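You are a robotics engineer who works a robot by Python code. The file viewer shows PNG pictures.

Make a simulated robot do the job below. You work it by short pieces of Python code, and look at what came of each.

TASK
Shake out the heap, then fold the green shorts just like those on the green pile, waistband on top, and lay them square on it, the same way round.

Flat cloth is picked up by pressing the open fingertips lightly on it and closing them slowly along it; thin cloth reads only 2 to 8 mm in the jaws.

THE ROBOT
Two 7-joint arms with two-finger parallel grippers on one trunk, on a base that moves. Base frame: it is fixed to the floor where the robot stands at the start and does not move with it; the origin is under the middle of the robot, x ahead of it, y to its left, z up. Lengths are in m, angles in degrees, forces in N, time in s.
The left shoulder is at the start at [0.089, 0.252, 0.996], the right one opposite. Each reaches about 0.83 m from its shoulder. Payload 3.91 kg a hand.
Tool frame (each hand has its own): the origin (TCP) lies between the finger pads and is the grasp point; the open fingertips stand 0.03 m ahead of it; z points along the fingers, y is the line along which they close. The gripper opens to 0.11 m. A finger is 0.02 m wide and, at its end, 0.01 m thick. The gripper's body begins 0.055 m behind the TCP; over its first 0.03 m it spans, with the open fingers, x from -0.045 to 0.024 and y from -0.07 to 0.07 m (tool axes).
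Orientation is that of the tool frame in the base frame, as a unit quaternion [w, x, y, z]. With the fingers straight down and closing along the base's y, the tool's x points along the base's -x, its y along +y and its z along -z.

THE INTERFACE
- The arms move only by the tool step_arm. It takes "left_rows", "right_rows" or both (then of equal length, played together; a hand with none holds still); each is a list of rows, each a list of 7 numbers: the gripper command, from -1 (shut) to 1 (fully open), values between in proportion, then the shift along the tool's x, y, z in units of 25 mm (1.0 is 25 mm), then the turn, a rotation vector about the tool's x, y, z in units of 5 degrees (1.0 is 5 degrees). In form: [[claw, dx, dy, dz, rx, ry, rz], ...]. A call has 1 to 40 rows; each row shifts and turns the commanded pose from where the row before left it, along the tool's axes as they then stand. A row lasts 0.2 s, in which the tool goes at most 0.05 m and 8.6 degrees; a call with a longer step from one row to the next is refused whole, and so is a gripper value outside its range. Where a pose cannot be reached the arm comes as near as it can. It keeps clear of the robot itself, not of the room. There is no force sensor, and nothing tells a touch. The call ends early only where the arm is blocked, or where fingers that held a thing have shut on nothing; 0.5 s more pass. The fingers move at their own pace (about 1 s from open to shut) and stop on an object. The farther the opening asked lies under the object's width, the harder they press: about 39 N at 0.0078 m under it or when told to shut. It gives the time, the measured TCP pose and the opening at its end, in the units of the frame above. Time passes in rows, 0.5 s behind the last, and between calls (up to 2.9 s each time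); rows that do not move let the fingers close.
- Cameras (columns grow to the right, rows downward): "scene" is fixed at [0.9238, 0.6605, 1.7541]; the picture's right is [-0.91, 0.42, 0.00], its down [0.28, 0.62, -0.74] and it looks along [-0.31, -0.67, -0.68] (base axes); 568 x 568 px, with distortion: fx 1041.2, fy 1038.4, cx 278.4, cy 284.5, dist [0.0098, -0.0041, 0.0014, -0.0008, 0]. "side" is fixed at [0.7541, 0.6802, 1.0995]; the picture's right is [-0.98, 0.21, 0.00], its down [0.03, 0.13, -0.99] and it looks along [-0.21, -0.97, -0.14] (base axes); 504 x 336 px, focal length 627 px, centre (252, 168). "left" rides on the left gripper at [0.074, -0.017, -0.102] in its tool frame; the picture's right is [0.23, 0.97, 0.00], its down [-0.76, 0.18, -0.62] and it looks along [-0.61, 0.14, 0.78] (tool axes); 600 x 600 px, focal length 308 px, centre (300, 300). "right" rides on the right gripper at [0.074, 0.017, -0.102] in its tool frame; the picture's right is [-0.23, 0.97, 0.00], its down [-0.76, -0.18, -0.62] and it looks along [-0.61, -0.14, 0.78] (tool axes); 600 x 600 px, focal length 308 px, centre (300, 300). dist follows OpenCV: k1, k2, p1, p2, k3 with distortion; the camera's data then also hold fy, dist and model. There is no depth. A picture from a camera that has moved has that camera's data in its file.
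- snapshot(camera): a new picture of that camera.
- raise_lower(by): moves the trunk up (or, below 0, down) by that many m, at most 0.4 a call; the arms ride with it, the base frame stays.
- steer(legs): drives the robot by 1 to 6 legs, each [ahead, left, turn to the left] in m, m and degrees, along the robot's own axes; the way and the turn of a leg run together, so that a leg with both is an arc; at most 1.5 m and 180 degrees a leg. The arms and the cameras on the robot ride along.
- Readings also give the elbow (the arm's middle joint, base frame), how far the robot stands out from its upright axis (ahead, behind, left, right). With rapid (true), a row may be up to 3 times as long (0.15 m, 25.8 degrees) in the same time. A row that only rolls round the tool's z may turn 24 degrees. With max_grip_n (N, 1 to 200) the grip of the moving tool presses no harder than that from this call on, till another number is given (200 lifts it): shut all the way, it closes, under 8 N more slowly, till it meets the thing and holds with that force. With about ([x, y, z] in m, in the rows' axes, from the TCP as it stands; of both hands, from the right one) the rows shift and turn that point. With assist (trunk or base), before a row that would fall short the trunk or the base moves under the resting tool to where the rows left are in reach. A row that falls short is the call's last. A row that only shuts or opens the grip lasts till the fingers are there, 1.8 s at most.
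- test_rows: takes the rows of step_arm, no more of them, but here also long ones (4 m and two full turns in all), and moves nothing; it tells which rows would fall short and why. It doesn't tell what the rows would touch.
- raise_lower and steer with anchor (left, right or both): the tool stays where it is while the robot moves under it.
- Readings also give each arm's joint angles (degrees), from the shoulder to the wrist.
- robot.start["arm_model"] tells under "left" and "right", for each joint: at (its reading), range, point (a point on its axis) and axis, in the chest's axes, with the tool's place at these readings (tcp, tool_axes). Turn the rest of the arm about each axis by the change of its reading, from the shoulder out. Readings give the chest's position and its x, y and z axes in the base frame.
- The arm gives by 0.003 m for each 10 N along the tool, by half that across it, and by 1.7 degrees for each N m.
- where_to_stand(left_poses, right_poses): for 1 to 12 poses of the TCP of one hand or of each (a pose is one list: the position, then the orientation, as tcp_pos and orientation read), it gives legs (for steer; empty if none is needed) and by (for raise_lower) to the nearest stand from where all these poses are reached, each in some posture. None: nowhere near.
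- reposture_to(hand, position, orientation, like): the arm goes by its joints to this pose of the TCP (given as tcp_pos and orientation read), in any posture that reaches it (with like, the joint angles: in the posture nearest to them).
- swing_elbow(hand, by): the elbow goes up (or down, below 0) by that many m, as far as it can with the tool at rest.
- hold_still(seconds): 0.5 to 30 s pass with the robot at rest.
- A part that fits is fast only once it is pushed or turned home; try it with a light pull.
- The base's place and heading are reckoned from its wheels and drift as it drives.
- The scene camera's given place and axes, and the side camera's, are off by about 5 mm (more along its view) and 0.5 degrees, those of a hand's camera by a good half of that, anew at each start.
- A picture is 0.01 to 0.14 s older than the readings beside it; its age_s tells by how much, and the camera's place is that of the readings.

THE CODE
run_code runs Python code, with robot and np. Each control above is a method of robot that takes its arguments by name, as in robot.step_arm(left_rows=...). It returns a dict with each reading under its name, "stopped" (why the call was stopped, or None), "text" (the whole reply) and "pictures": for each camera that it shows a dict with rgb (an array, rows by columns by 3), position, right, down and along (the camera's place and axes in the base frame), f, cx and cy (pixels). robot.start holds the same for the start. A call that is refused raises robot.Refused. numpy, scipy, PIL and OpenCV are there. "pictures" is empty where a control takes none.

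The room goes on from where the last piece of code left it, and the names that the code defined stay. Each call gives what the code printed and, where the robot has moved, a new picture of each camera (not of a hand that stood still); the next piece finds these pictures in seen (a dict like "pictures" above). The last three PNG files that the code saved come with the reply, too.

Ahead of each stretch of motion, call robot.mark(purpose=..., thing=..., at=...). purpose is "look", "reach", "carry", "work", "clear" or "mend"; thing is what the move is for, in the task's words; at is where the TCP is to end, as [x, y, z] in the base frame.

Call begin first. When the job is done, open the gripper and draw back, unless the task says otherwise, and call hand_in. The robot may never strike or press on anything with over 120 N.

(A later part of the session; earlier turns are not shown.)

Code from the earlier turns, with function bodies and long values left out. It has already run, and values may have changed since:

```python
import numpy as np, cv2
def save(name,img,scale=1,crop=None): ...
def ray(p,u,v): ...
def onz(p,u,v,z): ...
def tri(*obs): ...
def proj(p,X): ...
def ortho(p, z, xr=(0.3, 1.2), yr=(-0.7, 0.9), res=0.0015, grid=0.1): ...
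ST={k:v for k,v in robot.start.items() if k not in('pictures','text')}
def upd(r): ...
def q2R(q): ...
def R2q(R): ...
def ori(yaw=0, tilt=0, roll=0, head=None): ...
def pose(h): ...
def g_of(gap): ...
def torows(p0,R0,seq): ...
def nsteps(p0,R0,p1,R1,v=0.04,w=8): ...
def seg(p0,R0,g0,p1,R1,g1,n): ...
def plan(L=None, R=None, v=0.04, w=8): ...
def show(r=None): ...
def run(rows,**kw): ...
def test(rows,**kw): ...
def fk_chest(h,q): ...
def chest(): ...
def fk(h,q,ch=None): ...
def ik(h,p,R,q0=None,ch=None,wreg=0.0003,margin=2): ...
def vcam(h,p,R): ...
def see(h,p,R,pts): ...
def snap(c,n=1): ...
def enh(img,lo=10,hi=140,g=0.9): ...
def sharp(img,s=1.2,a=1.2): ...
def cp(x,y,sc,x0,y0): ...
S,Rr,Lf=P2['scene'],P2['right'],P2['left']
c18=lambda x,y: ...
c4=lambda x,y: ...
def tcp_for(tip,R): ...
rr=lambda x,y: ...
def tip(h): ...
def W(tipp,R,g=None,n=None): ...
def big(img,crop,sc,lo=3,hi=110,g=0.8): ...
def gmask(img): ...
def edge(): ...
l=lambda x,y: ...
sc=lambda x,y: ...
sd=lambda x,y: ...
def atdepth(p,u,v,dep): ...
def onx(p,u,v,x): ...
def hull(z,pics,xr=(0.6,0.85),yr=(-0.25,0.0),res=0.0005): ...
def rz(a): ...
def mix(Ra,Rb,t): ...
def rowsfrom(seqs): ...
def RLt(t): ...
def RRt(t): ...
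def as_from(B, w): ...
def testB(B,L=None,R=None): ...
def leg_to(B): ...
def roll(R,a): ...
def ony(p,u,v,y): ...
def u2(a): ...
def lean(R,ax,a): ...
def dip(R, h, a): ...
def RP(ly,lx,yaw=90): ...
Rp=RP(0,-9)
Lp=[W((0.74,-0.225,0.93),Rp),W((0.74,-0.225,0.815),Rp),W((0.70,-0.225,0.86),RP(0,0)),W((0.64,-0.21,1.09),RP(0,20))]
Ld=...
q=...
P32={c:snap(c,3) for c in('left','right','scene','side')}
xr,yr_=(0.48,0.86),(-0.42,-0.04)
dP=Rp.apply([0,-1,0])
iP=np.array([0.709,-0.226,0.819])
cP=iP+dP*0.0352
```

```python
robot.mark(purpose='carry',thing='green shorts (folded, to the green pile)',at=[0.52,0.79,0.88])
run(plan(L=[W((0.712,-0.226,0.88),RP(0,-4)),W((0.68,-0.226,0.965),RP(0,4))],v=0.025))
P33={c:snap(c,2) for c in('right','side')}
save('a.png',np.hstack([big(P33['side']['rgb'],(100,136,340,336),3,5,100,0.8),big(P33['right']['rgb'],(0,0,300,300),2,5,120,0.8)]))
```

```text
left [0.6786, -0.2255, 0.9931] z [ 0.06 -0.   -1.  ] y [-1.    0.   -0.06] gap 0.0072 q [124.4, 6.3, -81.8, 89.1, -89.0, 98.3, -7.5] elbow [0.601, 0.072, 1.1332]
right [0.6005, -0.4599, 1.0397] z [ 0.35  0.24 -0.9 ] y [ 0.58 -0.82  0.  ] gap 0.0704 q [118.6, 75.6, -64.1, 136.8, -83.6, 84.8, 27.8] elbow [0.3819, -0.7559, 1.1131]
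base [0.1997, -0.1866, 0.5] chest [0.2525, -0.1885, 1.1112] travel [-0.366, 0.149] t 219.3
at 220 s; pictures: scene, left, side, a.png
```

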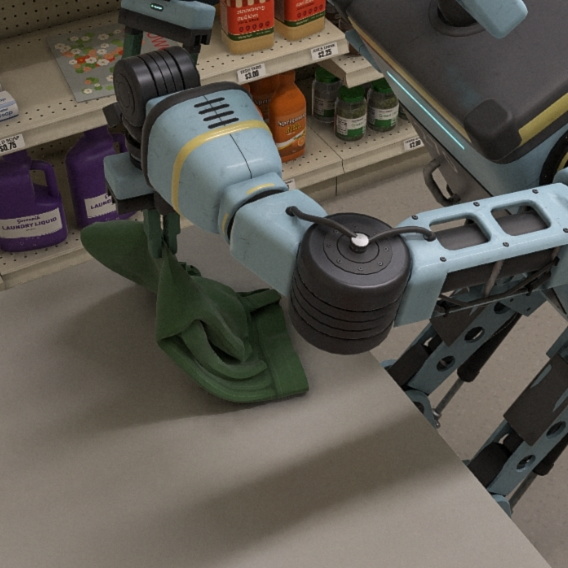

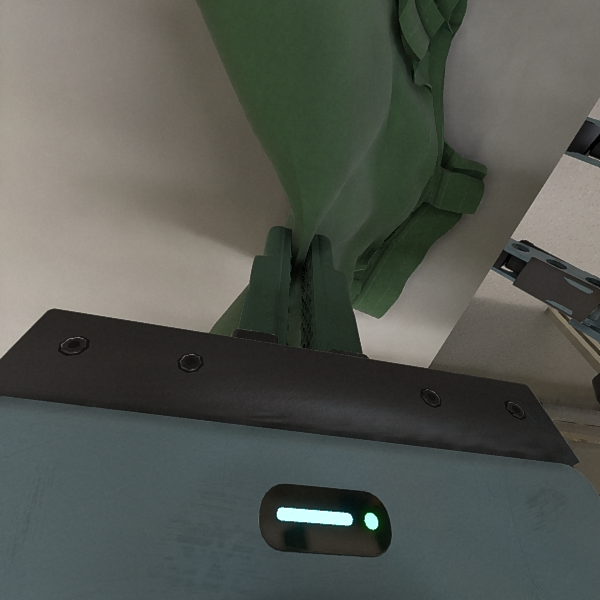

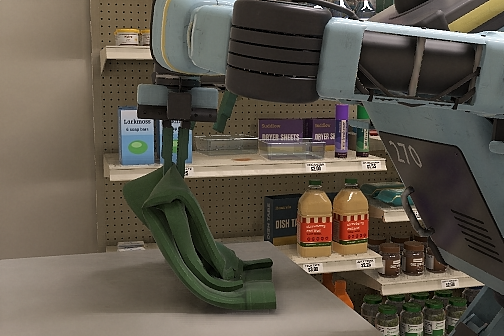

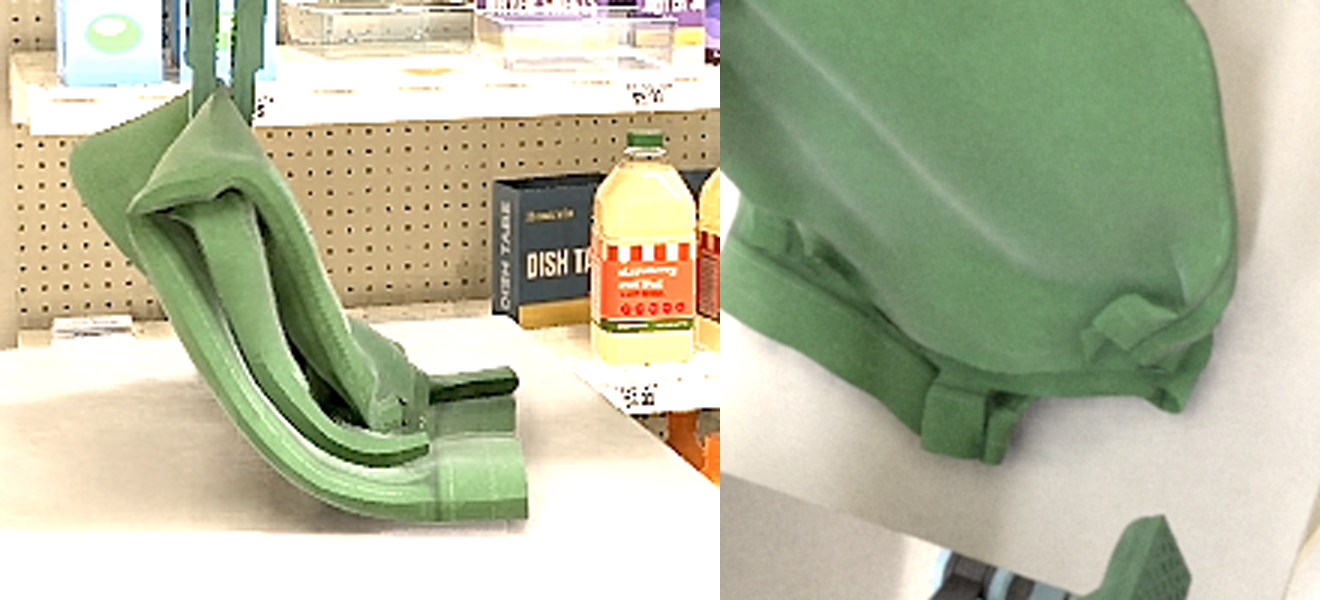

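```python
rows=plan(L=[W((0.655,-0.22,1.05),RP(0,12)),W((0.67,-0.19,1.125),RP(4,22))],v=0.025);t=robot.test_rows(**rows);print(t['text'])
if 'every row' in t['text']:
    run(rows)
    P34={c:snap(c,1) for c in('right','side','scene')}
    save('a.png',np.hstack([big(P34['side']['rgb'],(80,30,300,260),3,5,100,0.8),big(P34['right']['rgb'],(0,0,300,345),2,5,120,0.8)]))
```

```text
every row is in reach
left [0.6577, -0.1921, 1.1529] z [ 0.37  0.07 -0.92] y [-0.93 -0.   -0.38] gap 0.0072 q [148.2, 10.4, -81.9, 95.7, -82.9, 102.4, -3.8] elbow [0.558, 0.0952, 1.265]
right [0.6004, -0.4597, 1.0399] z [ 0.35  0.24 -0.9 ] y [ 0.58 -0.82  0.  ] gap 0.0704 q [118.6, 75.5, -64.1, 136.8, -83.7, 84.8, 27.8] elbow [0.382, -0.7551, 1.113]
base [0.1997, -0.1866, 0.5] chest [0.2524, -0.1885, 1.1115] travel [-0.366, 0.149] t 221.9
at 222 s; pictures: scene, left, side, a.png
```

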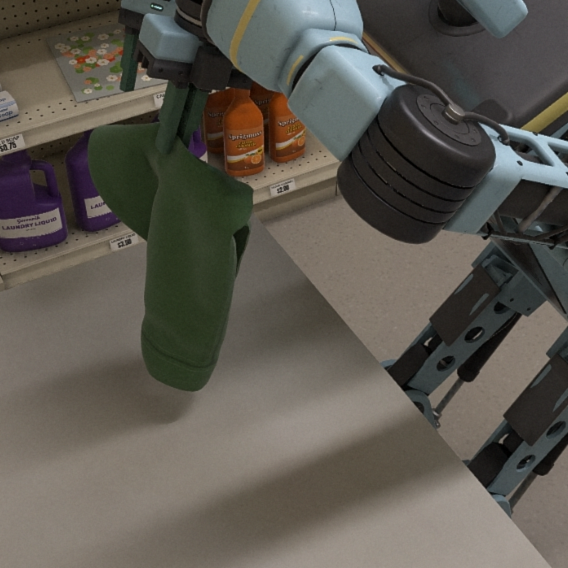

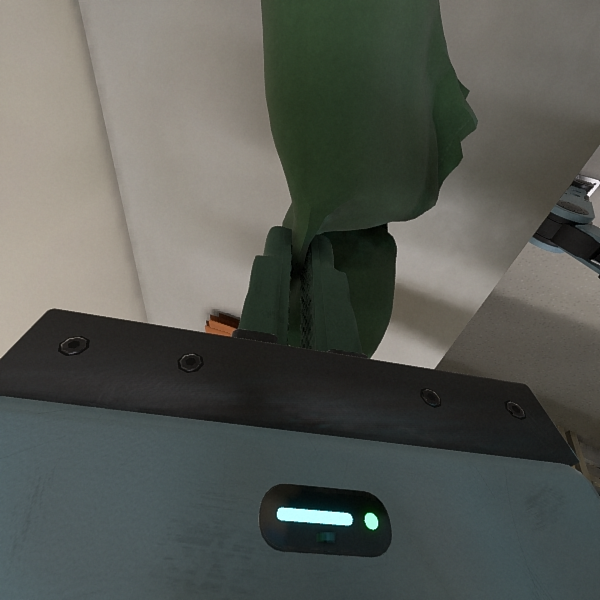

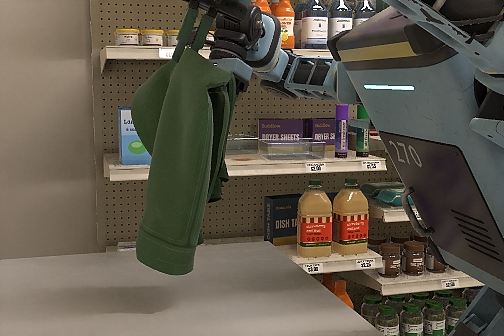

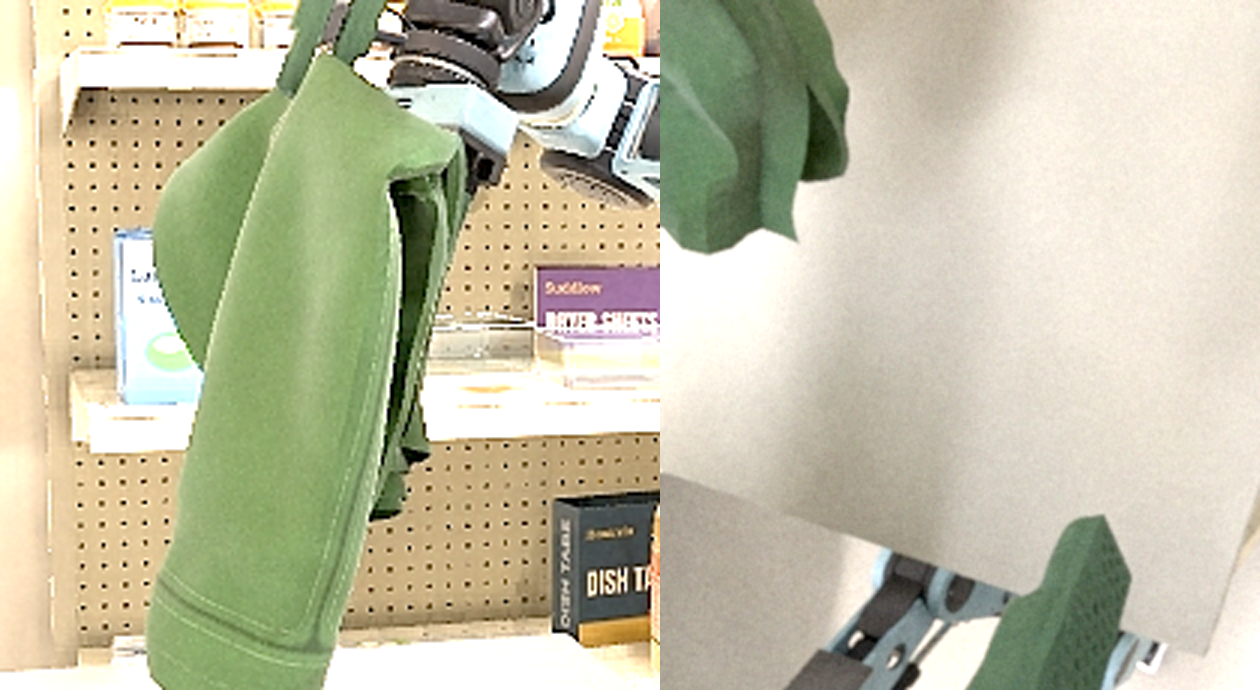

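```python
rows=plan(L=[W((0.70,-0.10,1.175),RP(8,28))],v=0.03);t=robot.test_rows(**rows);print(t['text'])
if 'every row' in t['text']:
    run(rows)
    r=upd(robot.steer(legs=[leg_to((0.285,-0.02,8))]));show(r);print(tip('left'),ST['stands out'])
```

```text
every row is in reach
left [0.6869, -0.1033, 1.2006] z [ 0.46  0.14 -0.88] y [-0.88 -0.   -0.47] gap 0.0072 q [151.9, 21.4, -81.7, 98.0, -86.4, 106.9, -13.2] elbow [0.537, 0.1579, 1.2771]
right [0.6006, -0.4597, 1.0399] z [ 0.35  0.24 -0.9 ] y [ 0.58 -0.82  0.  ] gap 0.0704 q [118.6, 75.6, -64.1, 136.8, -83.7, 84.8, 27.8] elbow [0.382, -0.7551, 1.113]
base [0.1997, -0.1866, 0.5] chest [0.2526, -0.1884, 1.1115] travel [-0.366, 0.149] t 226.8
left [0.7579, 0.1295, 1.2007] z [ 0.44  0.2  -0.88] y [-0.88 -0.12 -0.47] gap 0.0072 q [151.9, 21.2, -81.7, 97.9, -86.4, 106.9, -13.2] elbow [0.5751, 0.3702, 1.2769]
right [0.7202, -0.2339, 1.0398] z [ 0.32  0.29 -0.9 ] y [ 0.68 -0.73  0.  ] gap 0.0704 q [118.6, 75.5, -64.1, 136.8, -83.7, 84.8, 27.8] elbow [0.5431, -0.5561, 1.113]
base [0.2861, -0.0173, 8.2] chest [0.3389, -0.0119, 1.1117] travel [-0.366, 0.148] t 229.0
[0.7711 0.1356 1.1744] [0.52, 0.3, 0.41, 0.64]
at 229 s; pictures: scene, right, left, side
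```

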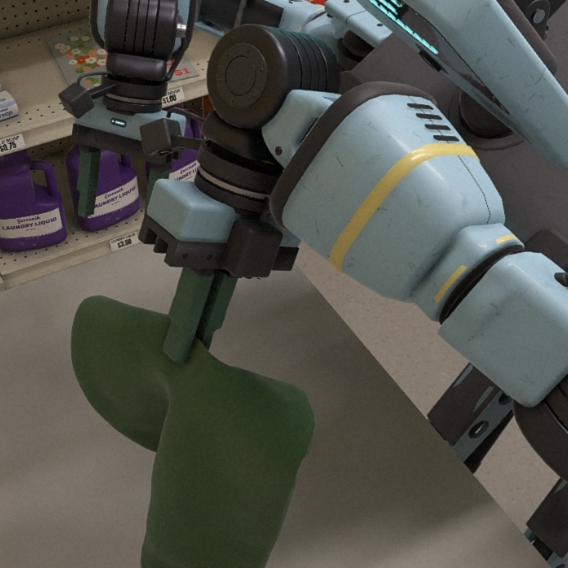

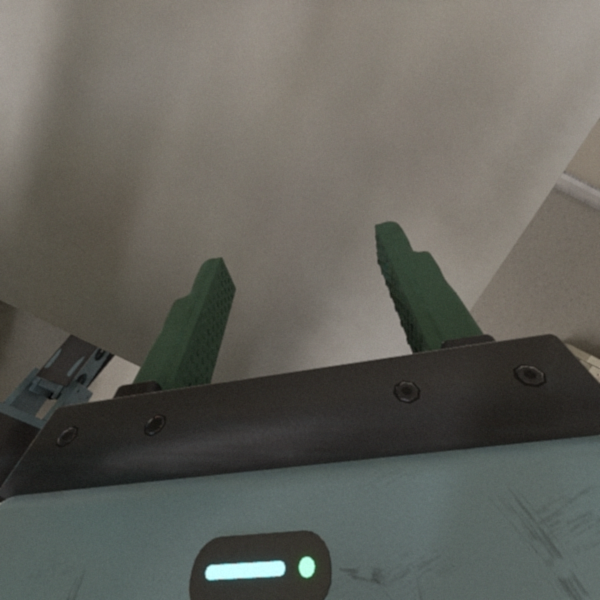

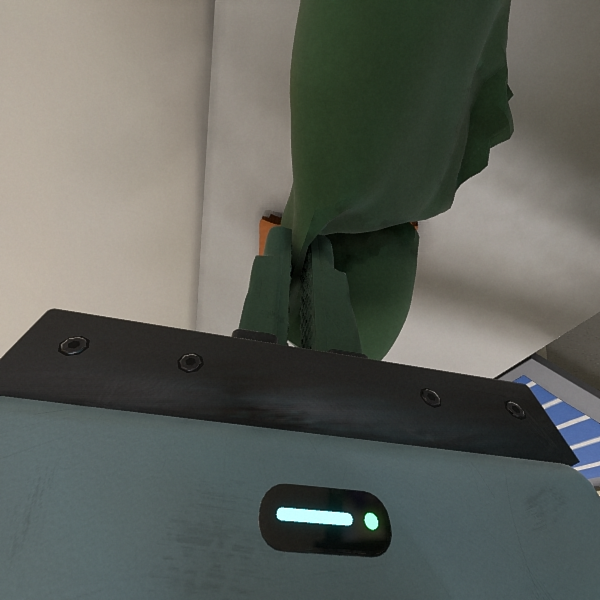

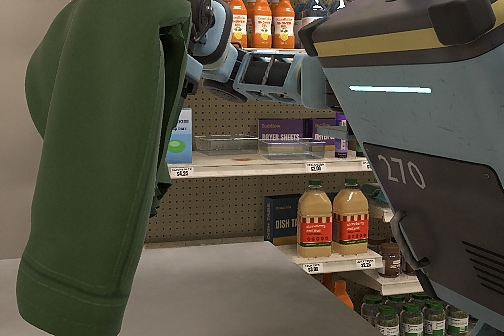

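```python
P35={c:snap(c,2) for c in('left','side','scene')}
save('a.png',np.hstack([big(P35['side']['rgb'],(0,0,230,336),2.6,5,100,0.8)[:870],big(P35['scene']['rgb'],(50,278,340,568),3,5,90,0.8)[:870]]))
save('b.png',big(P35['left']['rgb'],(440,290,600,500),4,5,160,0.8))
print('left wing',tri((P35['side'],190,18),(P35['scene'],308,402)))
print('right wing',tri((P35['side'],27,85),(P35['scene'],78,310)))
print('pinch',proj(P35['scene'],tip('left')))
print('towel',onz(P35['left'],525,376,0.803),'side corner',onz(P35['left'],535,358,0.80))
```

```text
left wing (array([0.6913, 0.1951, 1.1494]), [0.0072, 0.0072])
right wing (array([ 0.8259, -0.0171,  1.1025]), [0.0209, 0.0209])
pinch (array(171.0152), array(363.4054))
towel [0.3971 0.385  0.803 ] side corner [0.4168 0.3456 0.8   ]
at 233 s; pictures: a.png, b.png
```

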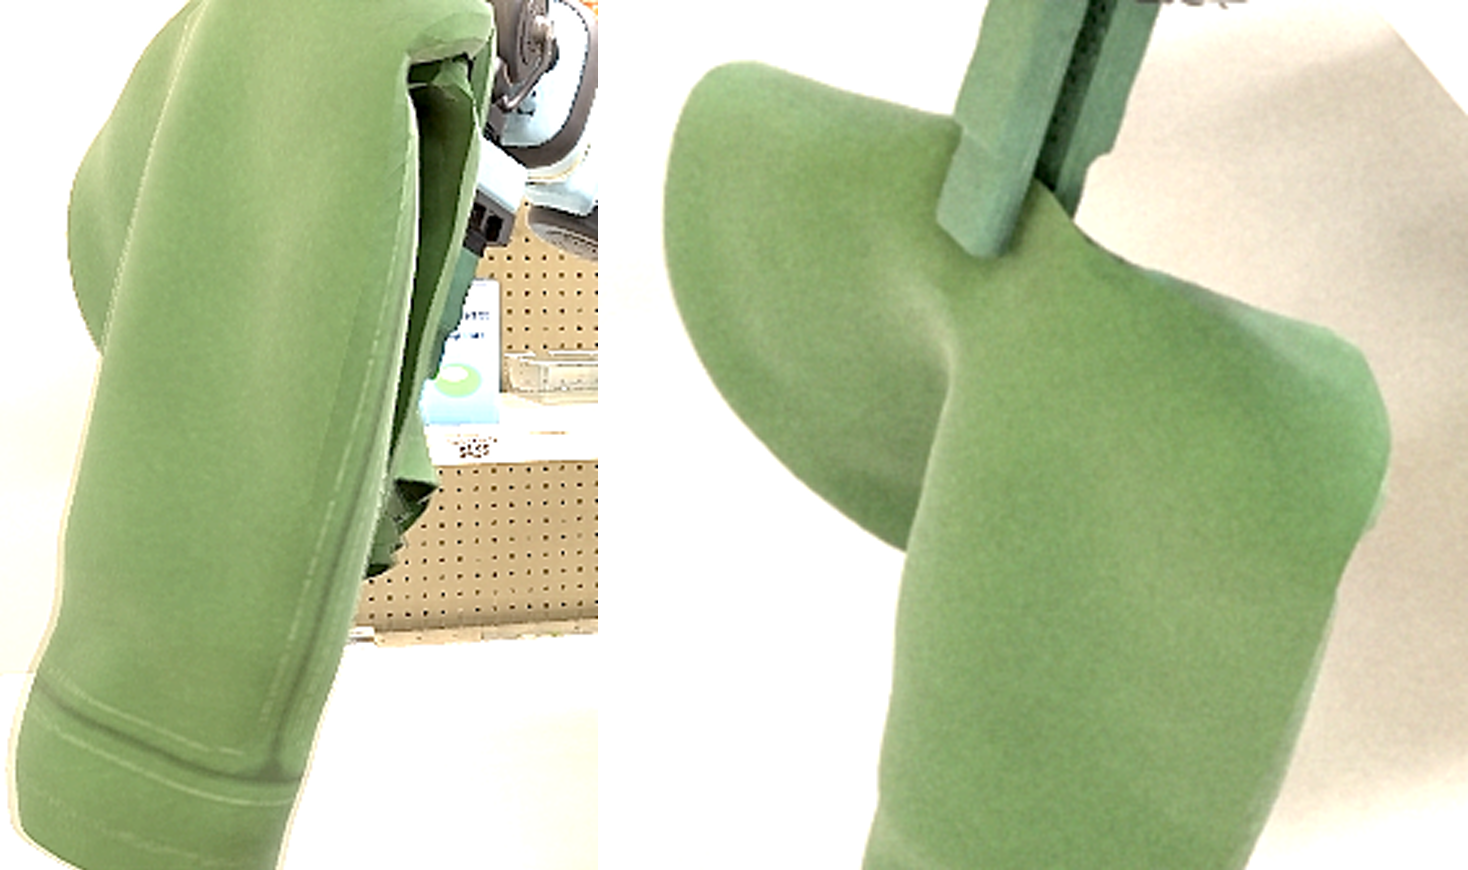

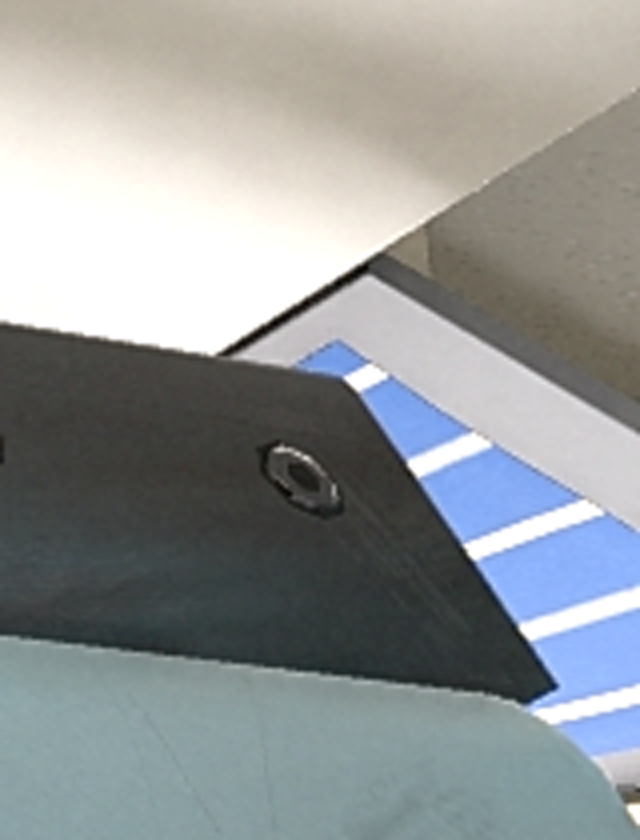

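```python
Lc=[W((0.77,0.45,1.18),RP(14,32,78)),W((0.775,0.79,1.15),RP(26,30,60))]
Ld=[W((0.77,0.795,1.09),RP(26,28,60)),W((0.69,0.798,1.01),RP(26,22,68)),W((0.60,0.80,0.93),RP(26,15,82)),W((0.515,0.80,0.862),RP(26,6,91))]
t=robot.test_rows(**plan(L=Lc+Ld));print(t['text'])
q=None
for w in Lc+Ld:
    q,e,a=ik('left',w[0],w[1],q);pts=fk('left',q)[2];print(q,e,a,pts[3].round(3),pts[5].round(3))
if 'every row' in t['text']:
    run(plan(L=Lc[:1],v=0.035));P36=snap('left',1)
    run(plan(L=Lc[1:],v=0.03));P37=snap('left',1)
    save('a.png',P36['rgb'],1.5,(0,0,600,400))
```

```text
every row is in reach
[151.5  62.  -84.3 101.4 -97.5 100.4 -70.4] 0.0 0.0 [0.435 0.538 1.201] [0.657 0.397 1.361]
[ 148.6   61.5  -92.3   43.8 -108.3   78.4 -142. ] 0.0 0.0 [0.444 0.538 1.191] [0.676 0.694 1.321]
[ 143.2   66.8  -93.9   51.4 -107.5   74.6 -138.3] 0.0 0.0 [0.425 0.552 1.164] [0.677 0.698 1.265]
[ 139.8   82.7  -96.8   71.3 -109.9   74.9 -126.2] 0.0 0.0 [0.344 0.573 1.124] [0.616 0.702 1.193]
[ 136.2   96.  -101.2   83.8 -112.6   73.1 -112.4] 0.0 0.0 [0.271 0.57  1.095] [0.549 0.704 1.121]
[ 132.5  104.7 -106.3   89.6 -116.1   71.7 -105.6] 0.0 0.0 [0.223 0.559 1.081] [0.495 0.704 1.059]
left [0.7549, 0.4434, 1.204] z [ 0.51  0.24 -0.82] y [-0.86  0.2  -0.48] gap 0.0072 q [148.5, 61.9, -80.6, 101.5, -98.6, 101.9, -70.3] elbow [0.4391, 0.54, 1.1951]
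right [0.7207, -0.2332, 1.04] z [ 0.32  0.29 -0.9 ] y [ 0.68 -0.73  0.  ] gap 0.0704 q [118.5, 75.6, -64.2, 136.8, -83.8, 84.7, 27.8] elbow [0.5431, -0.5561, 1.113]
base [0.2863, -0.017, 8.2] chest [0.3392, -0.0112, 1.1121] travel [-0.366, 0.148] t 236.5
left [0.7629, 0.7771, 1.1743] z [ 0.45  0.43 -0.78] y [-0.86  0.45 -0.25] gap 0.0072 q [146.5, 61.1, -87.1, 43.2, -110.9, 79.6, -142.9] elbow [0.448, 0.5379, 1.1859]
right [0.7205, -0.2329, 1.0402] z [ 0.32  0.29 -0.9 ] y [ 0.68 -0.73  0.01] gap 0.0704 q [118.8, 75.5, -64.0, 136.8, -83.5, 84.9, 27.8] elbow [0.5438, -0.5551, 1.1121]
base [0.2863, -0.017, 8.2] chest [0.3394, -0.0111, 1.1107] travel [-0.366, 0.148] t 239.7
at 240 s; pictures: scene, left, side, a.png
```

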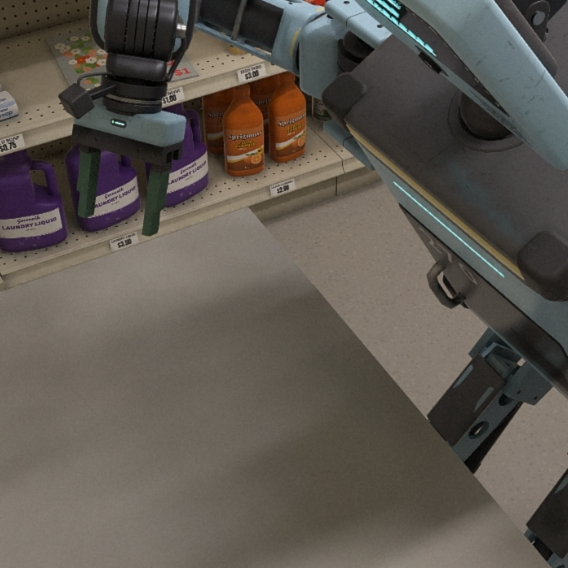

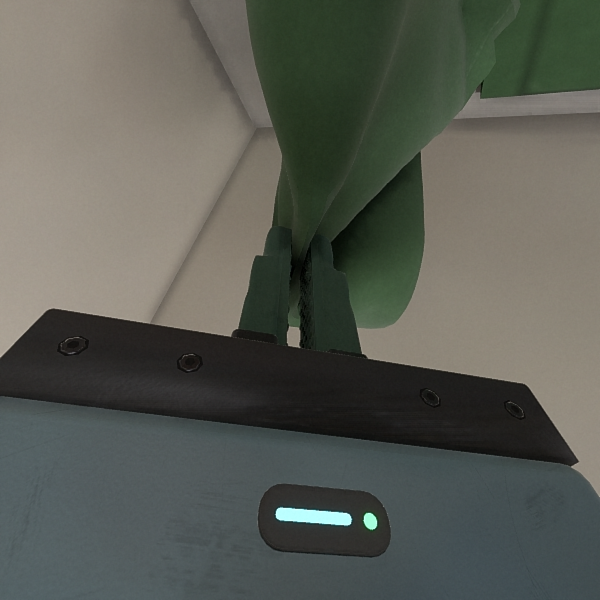

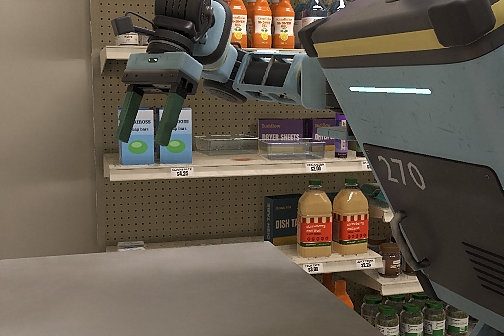

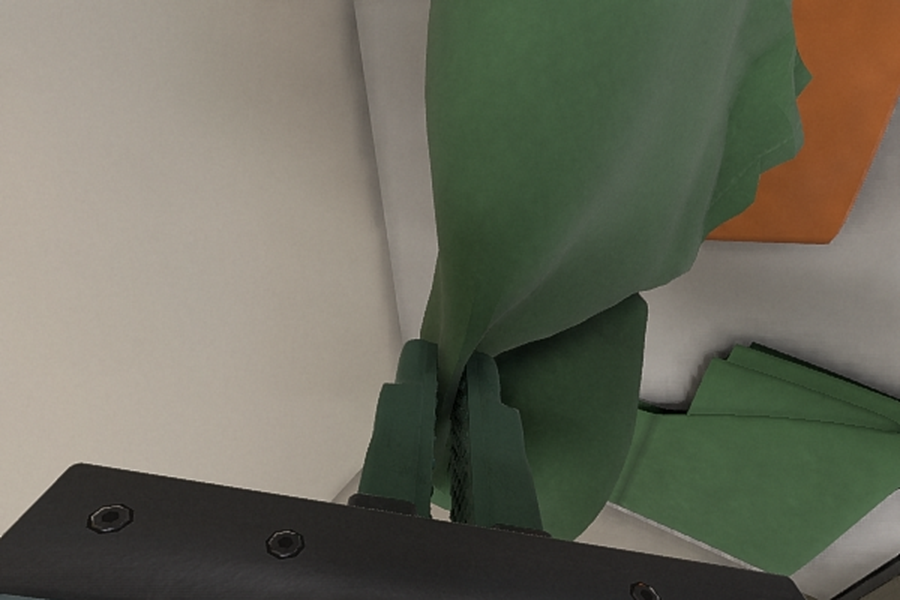

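```python
print('far-left now',onz(P37,481,98,0.827),'then',onz(Lf,*c4(574,55),0.827))
print('hem top now',onz(P36,*cp(711,359,1.5,0,0),0.821),'2nd',onz(P36,*cp(735,345,1.5,0,0),0.819))
run(plan(L=Ld[:3],v=0.025));P38=snap('left',1)
```

```text
far-left now [0.7194 0.9423 0.827 ] then [0.7234 0.9483 0.827 ]
hem top now [0.6741 0.6561 0.821 ] 2nd [0.6619 0.6338 0.819 ]
left [0.5934, 0.7885, 0.9557] z [ 0.23  0.44 -0.87] y [-0.97  0.13 -0.19] gap 0.0072 q [126.0, 95.8, -92.1, 83.9, -111.9, 72.2, -112.2] elbow [0.272, 0.571, 1.099]
right [0.7205, -0.233, 1.0401] z [ 0.32  0.29 -0.9 ] y [ 0.68 -0.73  0.  ] gap 0.0704 q [118.8, 75.5, -64.0, 136.8, -83.5, 84.9, 27.8] elbow [0.5438, -0.5551, 1.1121]
base [0.2863, -0.0169, 8.2] chest [0.3394, -0.0112, 1.1107] travel [-0.366, 0.148] t 246.0
at 246 s; pictures: scene, left, side
```

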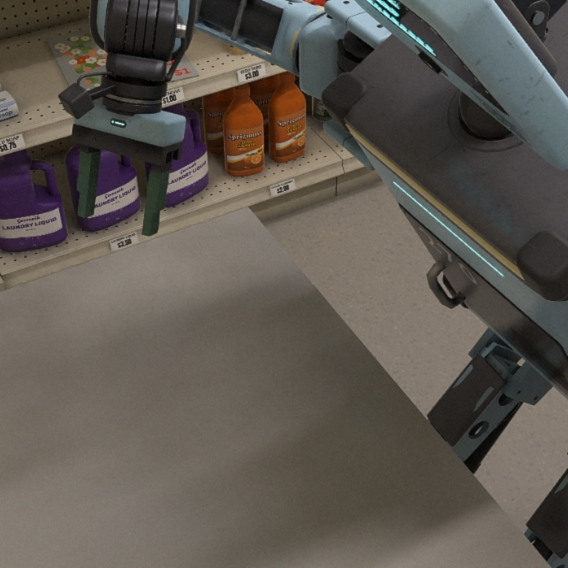

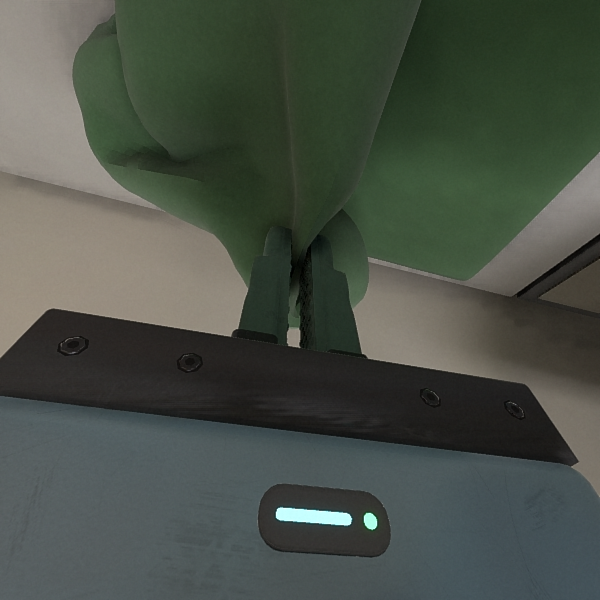

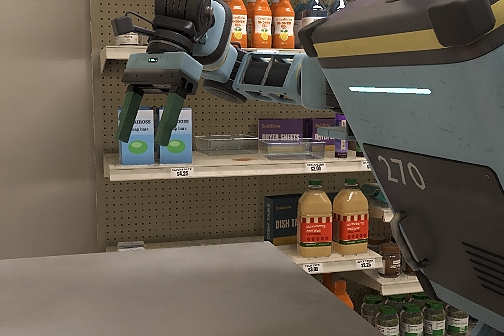

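```python
P38=snap('left',4)
print('near-left',onz(P38,467,280,0.827))
for px in[(112,18),(75,60),(100,165),(135,195),(212,235)]: print(px,onz(P38,*px,0.835),onz(P38,*px,0.86))
PILE=np.array([[0.459,0.926],[0.722,0.945],[0.733,0.757],[0.695,0.753],[0.668,0.733],[0.673,0.653],[0.662,0.634],[0.50,0.636],[0.474,0.652]])
def outline(im,p,sc=1,off=(0,0),z=0.826):
    u,v=proj(p,np.c_[PILE,np.full(len(PILE),z)]);cv2.polylines(im,[np.c_[(u-off[0])*sc,(v-off[1])*sc].astype(np.int32)],True,(255,0,0),1);return im
save('a.png',outline(big(P38['rgb'],(0,0,600,350),2,5,110,0.8),P38,2))
```

```text
near-left [0.4559 0.9196 0.827 ]
(112, 18) [0.7411 0.772  0.835 ] [0.7191 0.7584 0.86  ]
(75, 60) [0.7833 0.8021 0.835 ] [0.7553 0.7843 0.86  ]
(100, 165) [0.819  0.8981 0.835 ] [0.7861 0.8668 0.86  ]
(135, 195) [0.7967 0.9286 0.835 ] [0.7669 0.893  0.86  ]
(212, 235) [0.7183 0.9599 0.835 ] [0.6995 0.92   0.86  ]
at 246 s; pictures: a.png
```

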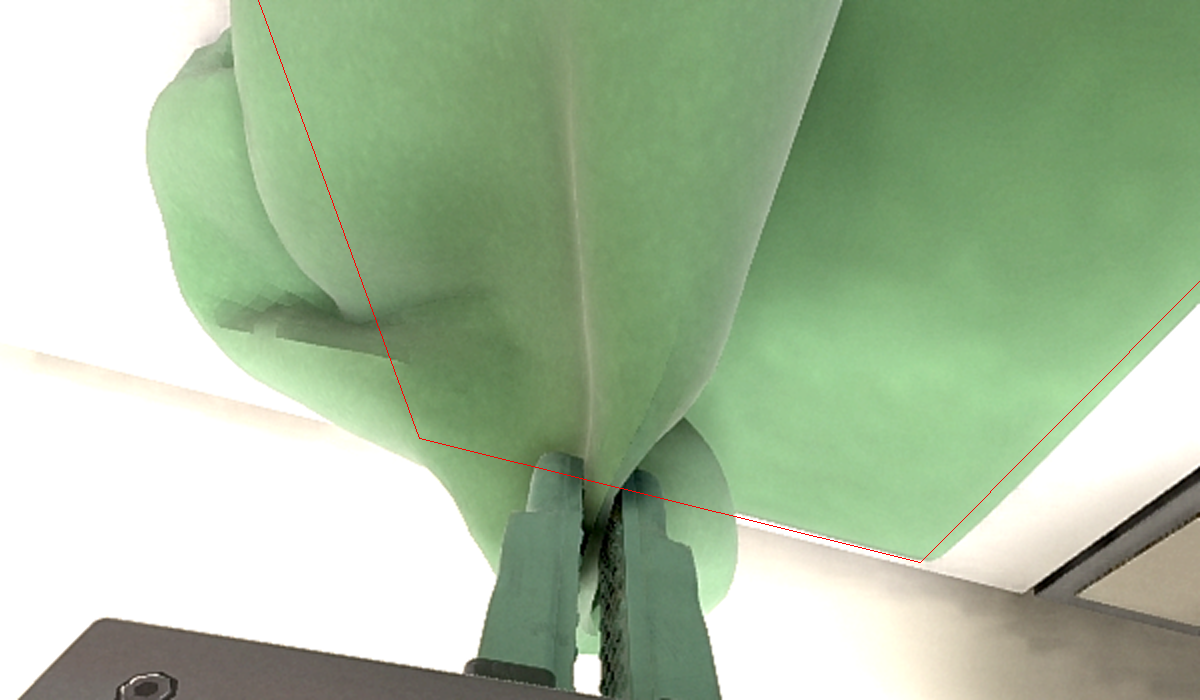

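```python
L=[W((0.54,0.798,0.895),RP(26,10,88)),W((0.508,0.796,0.865),RP(26,6,91))]
rows=plan(L=L,v=0.02);t=robot.test_rows(**rows);print(t['text'])
if 'every row' in t['text']:
    run(rows);P39=snap('left',4)
    save('a.png',outline(big(P39['rgb'],(0,0,600,350),2,5,110,0.8),P39,2))
```

```text
every row is in reach
left [0.5056, 0.7827, 0.8923] z [ 0.09  0.44 -0.89] y [-0.99 -0.02 -0.11] gap 0.0072 q [125.5, 105.9, -100.3, 91.7, -114.7, 71.0, -104.5] elbow [0.2151, 0.5571, 1.0881]
right [0.7205, -0.2331, 1.0401] z [ 0.32  0.29 -0.9 ] y [ 0.68 -0.73  0.  ] gap 0.0704 q [120.2, 75.6, -65.3, 136.7, -83.3, 84.7, 27.8] elbow [0.5431, -0.556, 1.1131]
base [0.2863, -0.0169, 8.2] chest [0.3398, -0.0109, 1.1099] travel [-0.366, 0.148] t 248.2
at 249 s; pictures: scene, left, side, a.png
```

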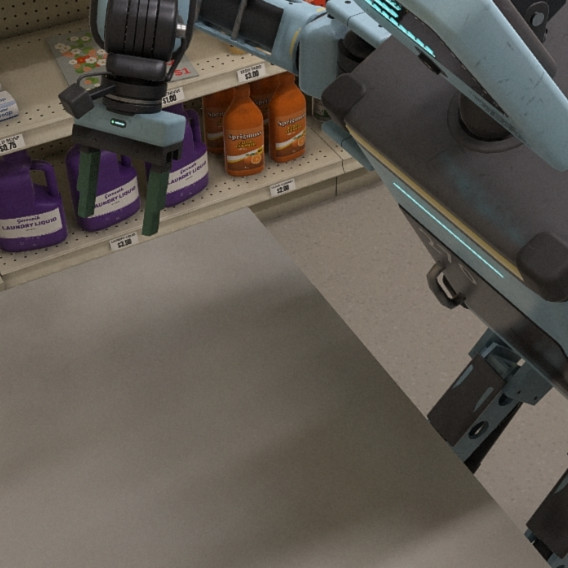

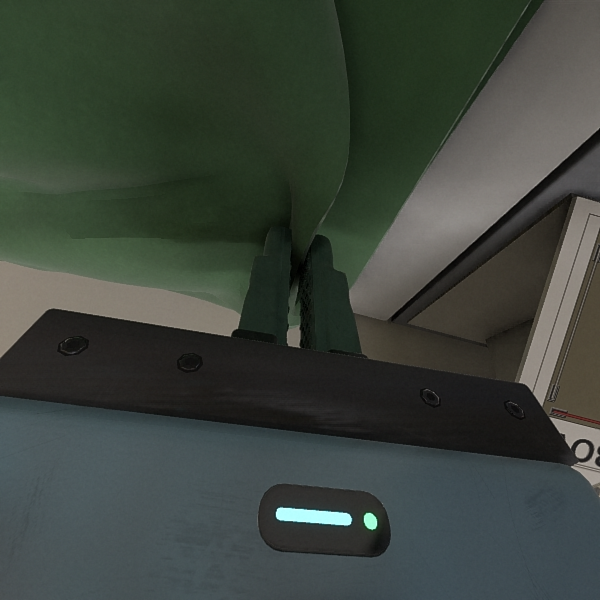

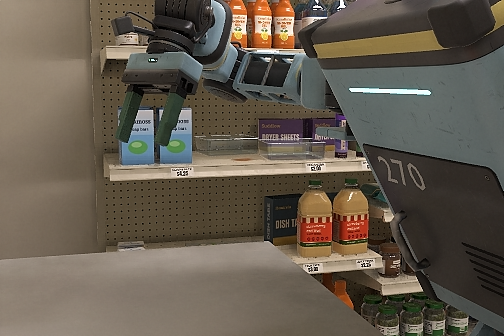

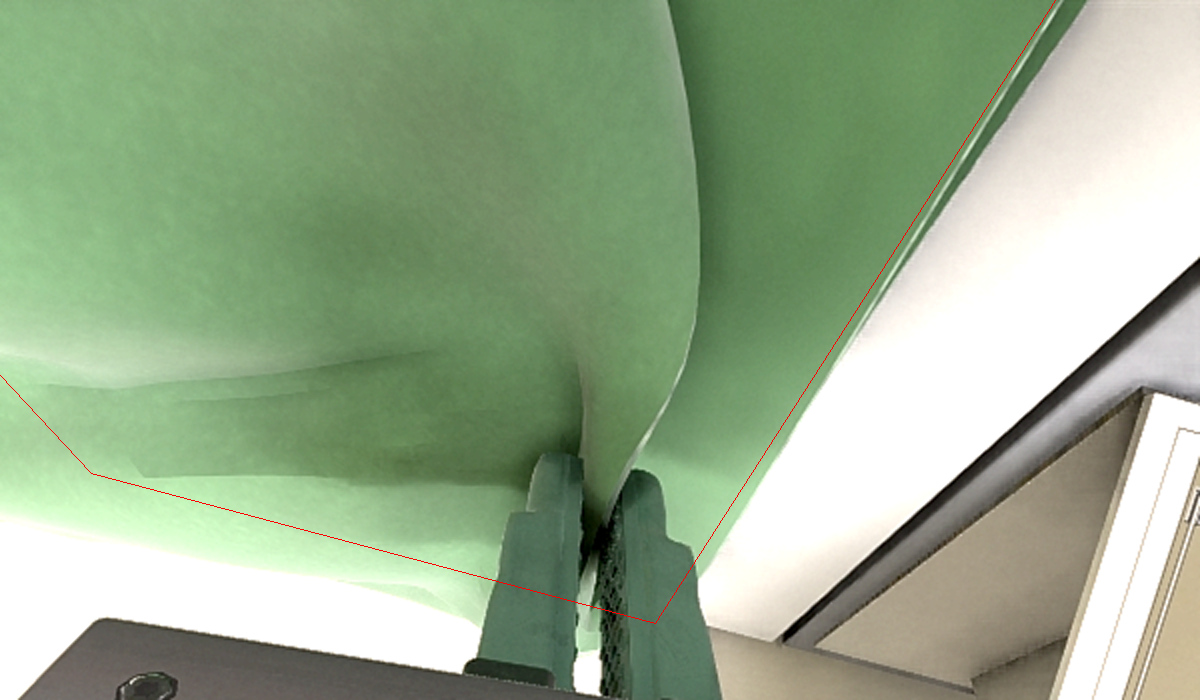

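```python
for px in[(334,0),(345,70),(350,130),(343,180),(320,230)]: print(px,[onz(P39,*px,z).round(3) for z in(0.845,0.865,0.885)])
print('box',onz(P39,575,196,0.805),'pile edge',onz(P39,470,100,0.826),onz(P39,400,205,0.826),tip('left'),P39['position'])
```

```text
(334, 0) [array([0.523, 0.709, 0.845]), array([0.522, 0.702, 0.865]), array([0.521, 0.695, 0.885])]
(345, 70) [array([0.515, 0.724, 0.845]), array([0.515, 0.714, 0.865]), array([0.516, 0.705, 0.885])]
(350, 130) [array([0.506, 0.741, 0.845]), array([0.508, 0.729, 0.865]), array([0.511, 0.716, 0.885])]
(343, 180) [array([0.501, 0.763, 0.845]), array([0.504, 0.746, 0.865]), array([0.507, 0.729, 0.885])]
(320, 230) [array([0.501, 0.798, 0.845]), array([0.504, 0.775, 0.865]), array([0.507, 0.752, 0.885])]
box [0.3811 0.7584 0.805 ] pile edge [0.4677 0.7273 0.826 ] [0.4649 0.7823 0.826 ] [0.5084 0.7958 0.8655] [0.518  0.6715 0.9535]
at 249 s; pictures: none, as the robot has not moved
```

```python
Rq=RP(27,-6,93)
L=[W((0.478,0.797,0.858),Rq,None,3)]
L2=[W((0.478,0.797,0.858),Rq,g_of(0.036),2),W((0.482,0.775,0.905),RP(27,-8,93),g_of(0.045),2),W((0.53,0.70,1.02),RP(24,0,112),g_of(0.07)),((0.555,0.69,1.15),ori(225,30,head=65),1)]
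t=robot.test_rows(**plan(L=L+L2));print(t['text'])
q=None
for w in L+L2:
    q,e,a=ik('left',np.array(w[0]),w[1],q);pts=fk('left',q)[2];print(q,e,a,pts[3].round(3),pts[5].round(3))
see('left',*L2[-1][:2],np.c_[PILE,np.full(len(PILE),0.85)])
```

```text
every row is in reach
[ 122.8  104.2 -100.1   91.1 -118.6   79.3 -104.9] 0.0 0.0 [0.224 0.561 1.092] [0.498 0.697 1.053]
[ 122.8  104.2 -100.1   91.1 -118.6   79.3 -104.9] 0.0 0.0 [0.224 0.561 1.092] [0.498 0.697 1.053]
[ 123.8  104.5  -93.    96.1 -119.    90.3 -105.5] 0.0 0.0 [0.223 0.56  1.095] [0.509 0.675 1.099]
[ 133.4   99.5  -80.2  104.2 -111.9  109.9  -80.2] 0.0 0.0 [0.25  0.567 1.099] [0.53  0.611 1.221]
[ 133.8   93.1  -63.7   98.5 -113.2  113.    28.9] 0.0 0.0 [0.281 0.572 1.115] [0.515 0.604 1.315]
cam [0.5695 0.699  1.276 ] [[161, 149], [324, 13], [406, 147], [381, 167], [370, 192], [402, 243], [402, 260], [298, 317], [277, 317]]
at 252 s; pictures: scene, side
```

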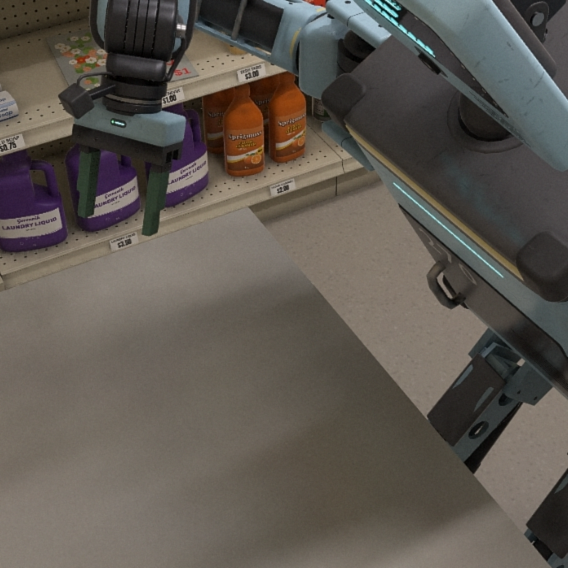

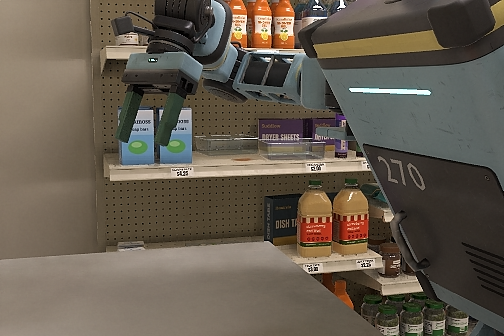

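```python
run(plan(L=L));P40=snap('left',3)
save('a.png',outline(big(P40['rgb'],(0,0,600,350),1.6,5,110,0.8),P40,1.6))
```

```text
left [0.4814, 0.7835, 0.8862] z [-0.08  0.46 -0.89] y [-1.   -0.05  0.07] gap 0.0072 q [121.6, 104.4, -99.1, 91.3, -118.4, 78.8, -104.7] elbow [0.2231, 0.56, 1.0938]
right [0.7207, -0.2332, 1.04] z [ 0.32  0.29 -0.9 ] y [ 0.68 -0.73  0.  ] gap 0.0704 q [120.2, 75.6, -65.3, 136.7, -83.3, 84.7, 27.8] elbow [0.5431, -0.556, 1.1131]
base [0.2863, -0.0169, 8.2] chest [0.34, -0.011, 1.1099] travel [-0.366, 0.148] t 254.6
at 255 s; pictures: scene, left, side, a.png
```

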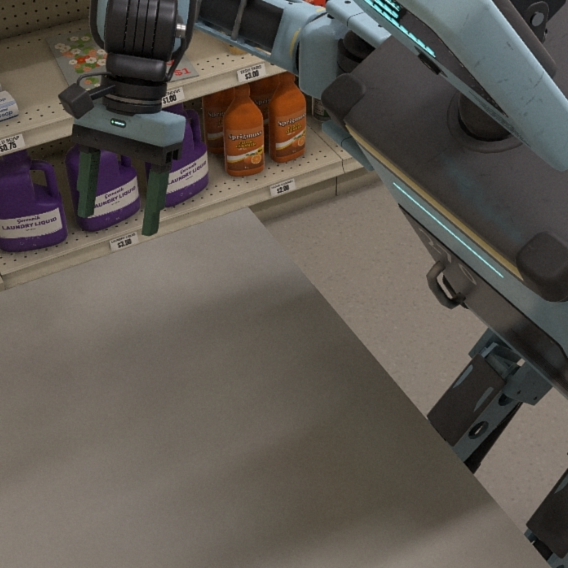

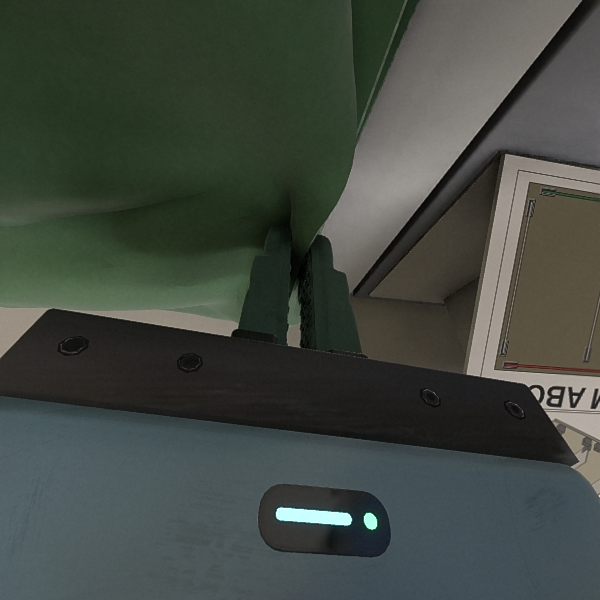

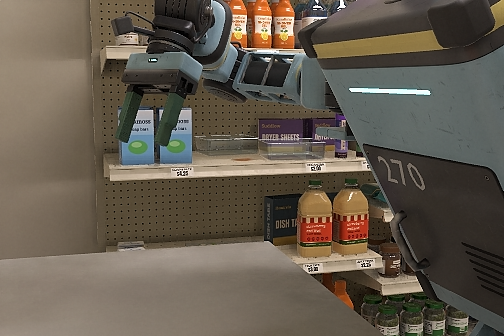

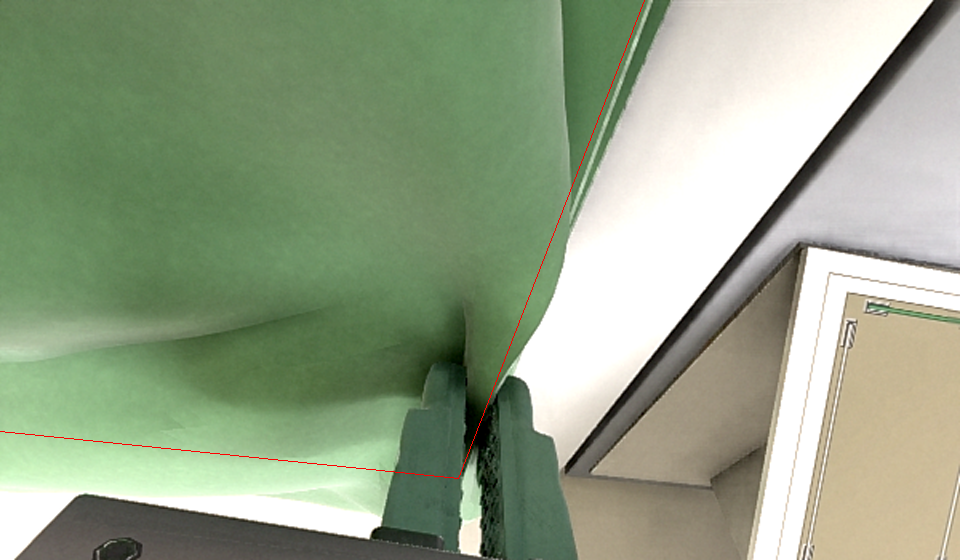

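```python
robot.mark(purpose='clear',thing='green shorts',at=[0.555,0.69,1.15])
rows=plan(L=L2)
print({k:len(v) for k,v in rows.items()})
print(robot.test_rows(**rows)['text'])
r=run(rows)
print(pose('left'))
```

```text
{'left_rows': 23}
every row is in reach
left [0.5561, 0.6905, 1.1478] z [ 0.2   0.45 -0.87] y [ 0.73 -0.66 -0.17] gap 0.1072 q [143.0, 92.7, -73.3, 98.3, -113.8, 113.4, 28.8] elbow [0.2839, 0.573, 1.115]
right [0.7206, -0.233, 1.0401] z [ 0.32  0.29 -0.9 ] y [ 0.68 -0.73  0.  ] gap 0.0704 q [120.0, 75.7, -65.5, 136.8, -83.5, 84.5, 27.8] elbow [0.543, -0.556, 1.1148]
base [0.2863, -0.0169, 8.2] chest [0.3392, -0.011, 1.1116] travel [-0.366, 0.148] t 260.2
(array([0.5561, 0.6905, 1.1478]), Rotation.from_matrix(array([[ 0.6556,  0.7275,  0.2023],
                            [ 0.5973, -0.6636,  0.4504],
                            [ 0.4619, -0.1745, -0.8696]])))
at 260 s; pictures: scene, left, side
```

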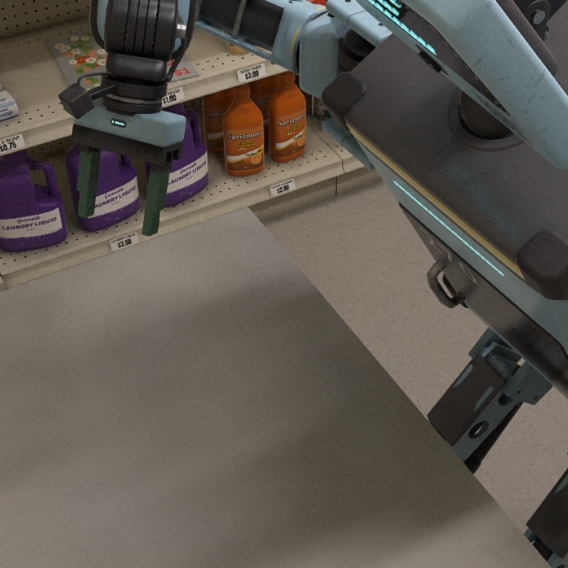

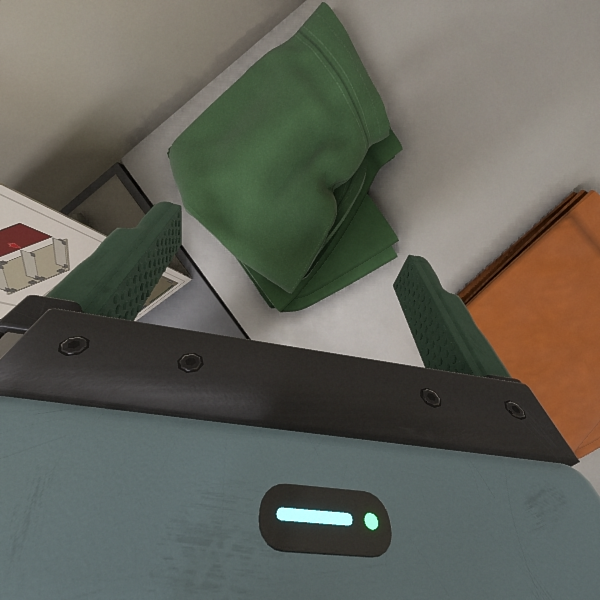

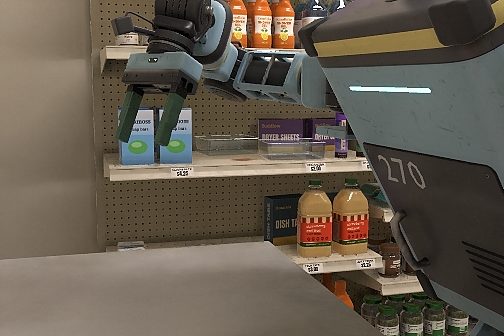

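```python
P41=snap('left',4)
import inspect
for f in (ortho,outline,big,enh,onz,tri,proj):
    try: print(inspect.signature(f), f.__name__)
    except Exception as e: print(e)
im=big(P41['rgb'],(130,0,440,340),3,0,170,0.9)
save('a.png',im)
o=ortho(P41,0.835,(0.40,0.82),(0.58,1.02),0.0005,0.05)
save('b.png',o)
o2=ortho(Lf,0.826,(0.40,0.82),(0.58,1.02),0.0005,0.05)
save('c.png',o2)
```

```text
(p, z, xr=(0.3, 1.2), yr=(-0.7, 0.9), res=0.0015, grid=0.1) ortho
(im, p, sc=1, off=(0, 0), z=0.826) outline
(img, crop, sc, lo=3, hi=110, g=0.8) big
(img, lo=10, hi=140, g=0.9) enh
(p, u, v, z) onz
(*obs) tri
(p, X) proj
at 260 s; pictures: a.png, b.png, c.png
```

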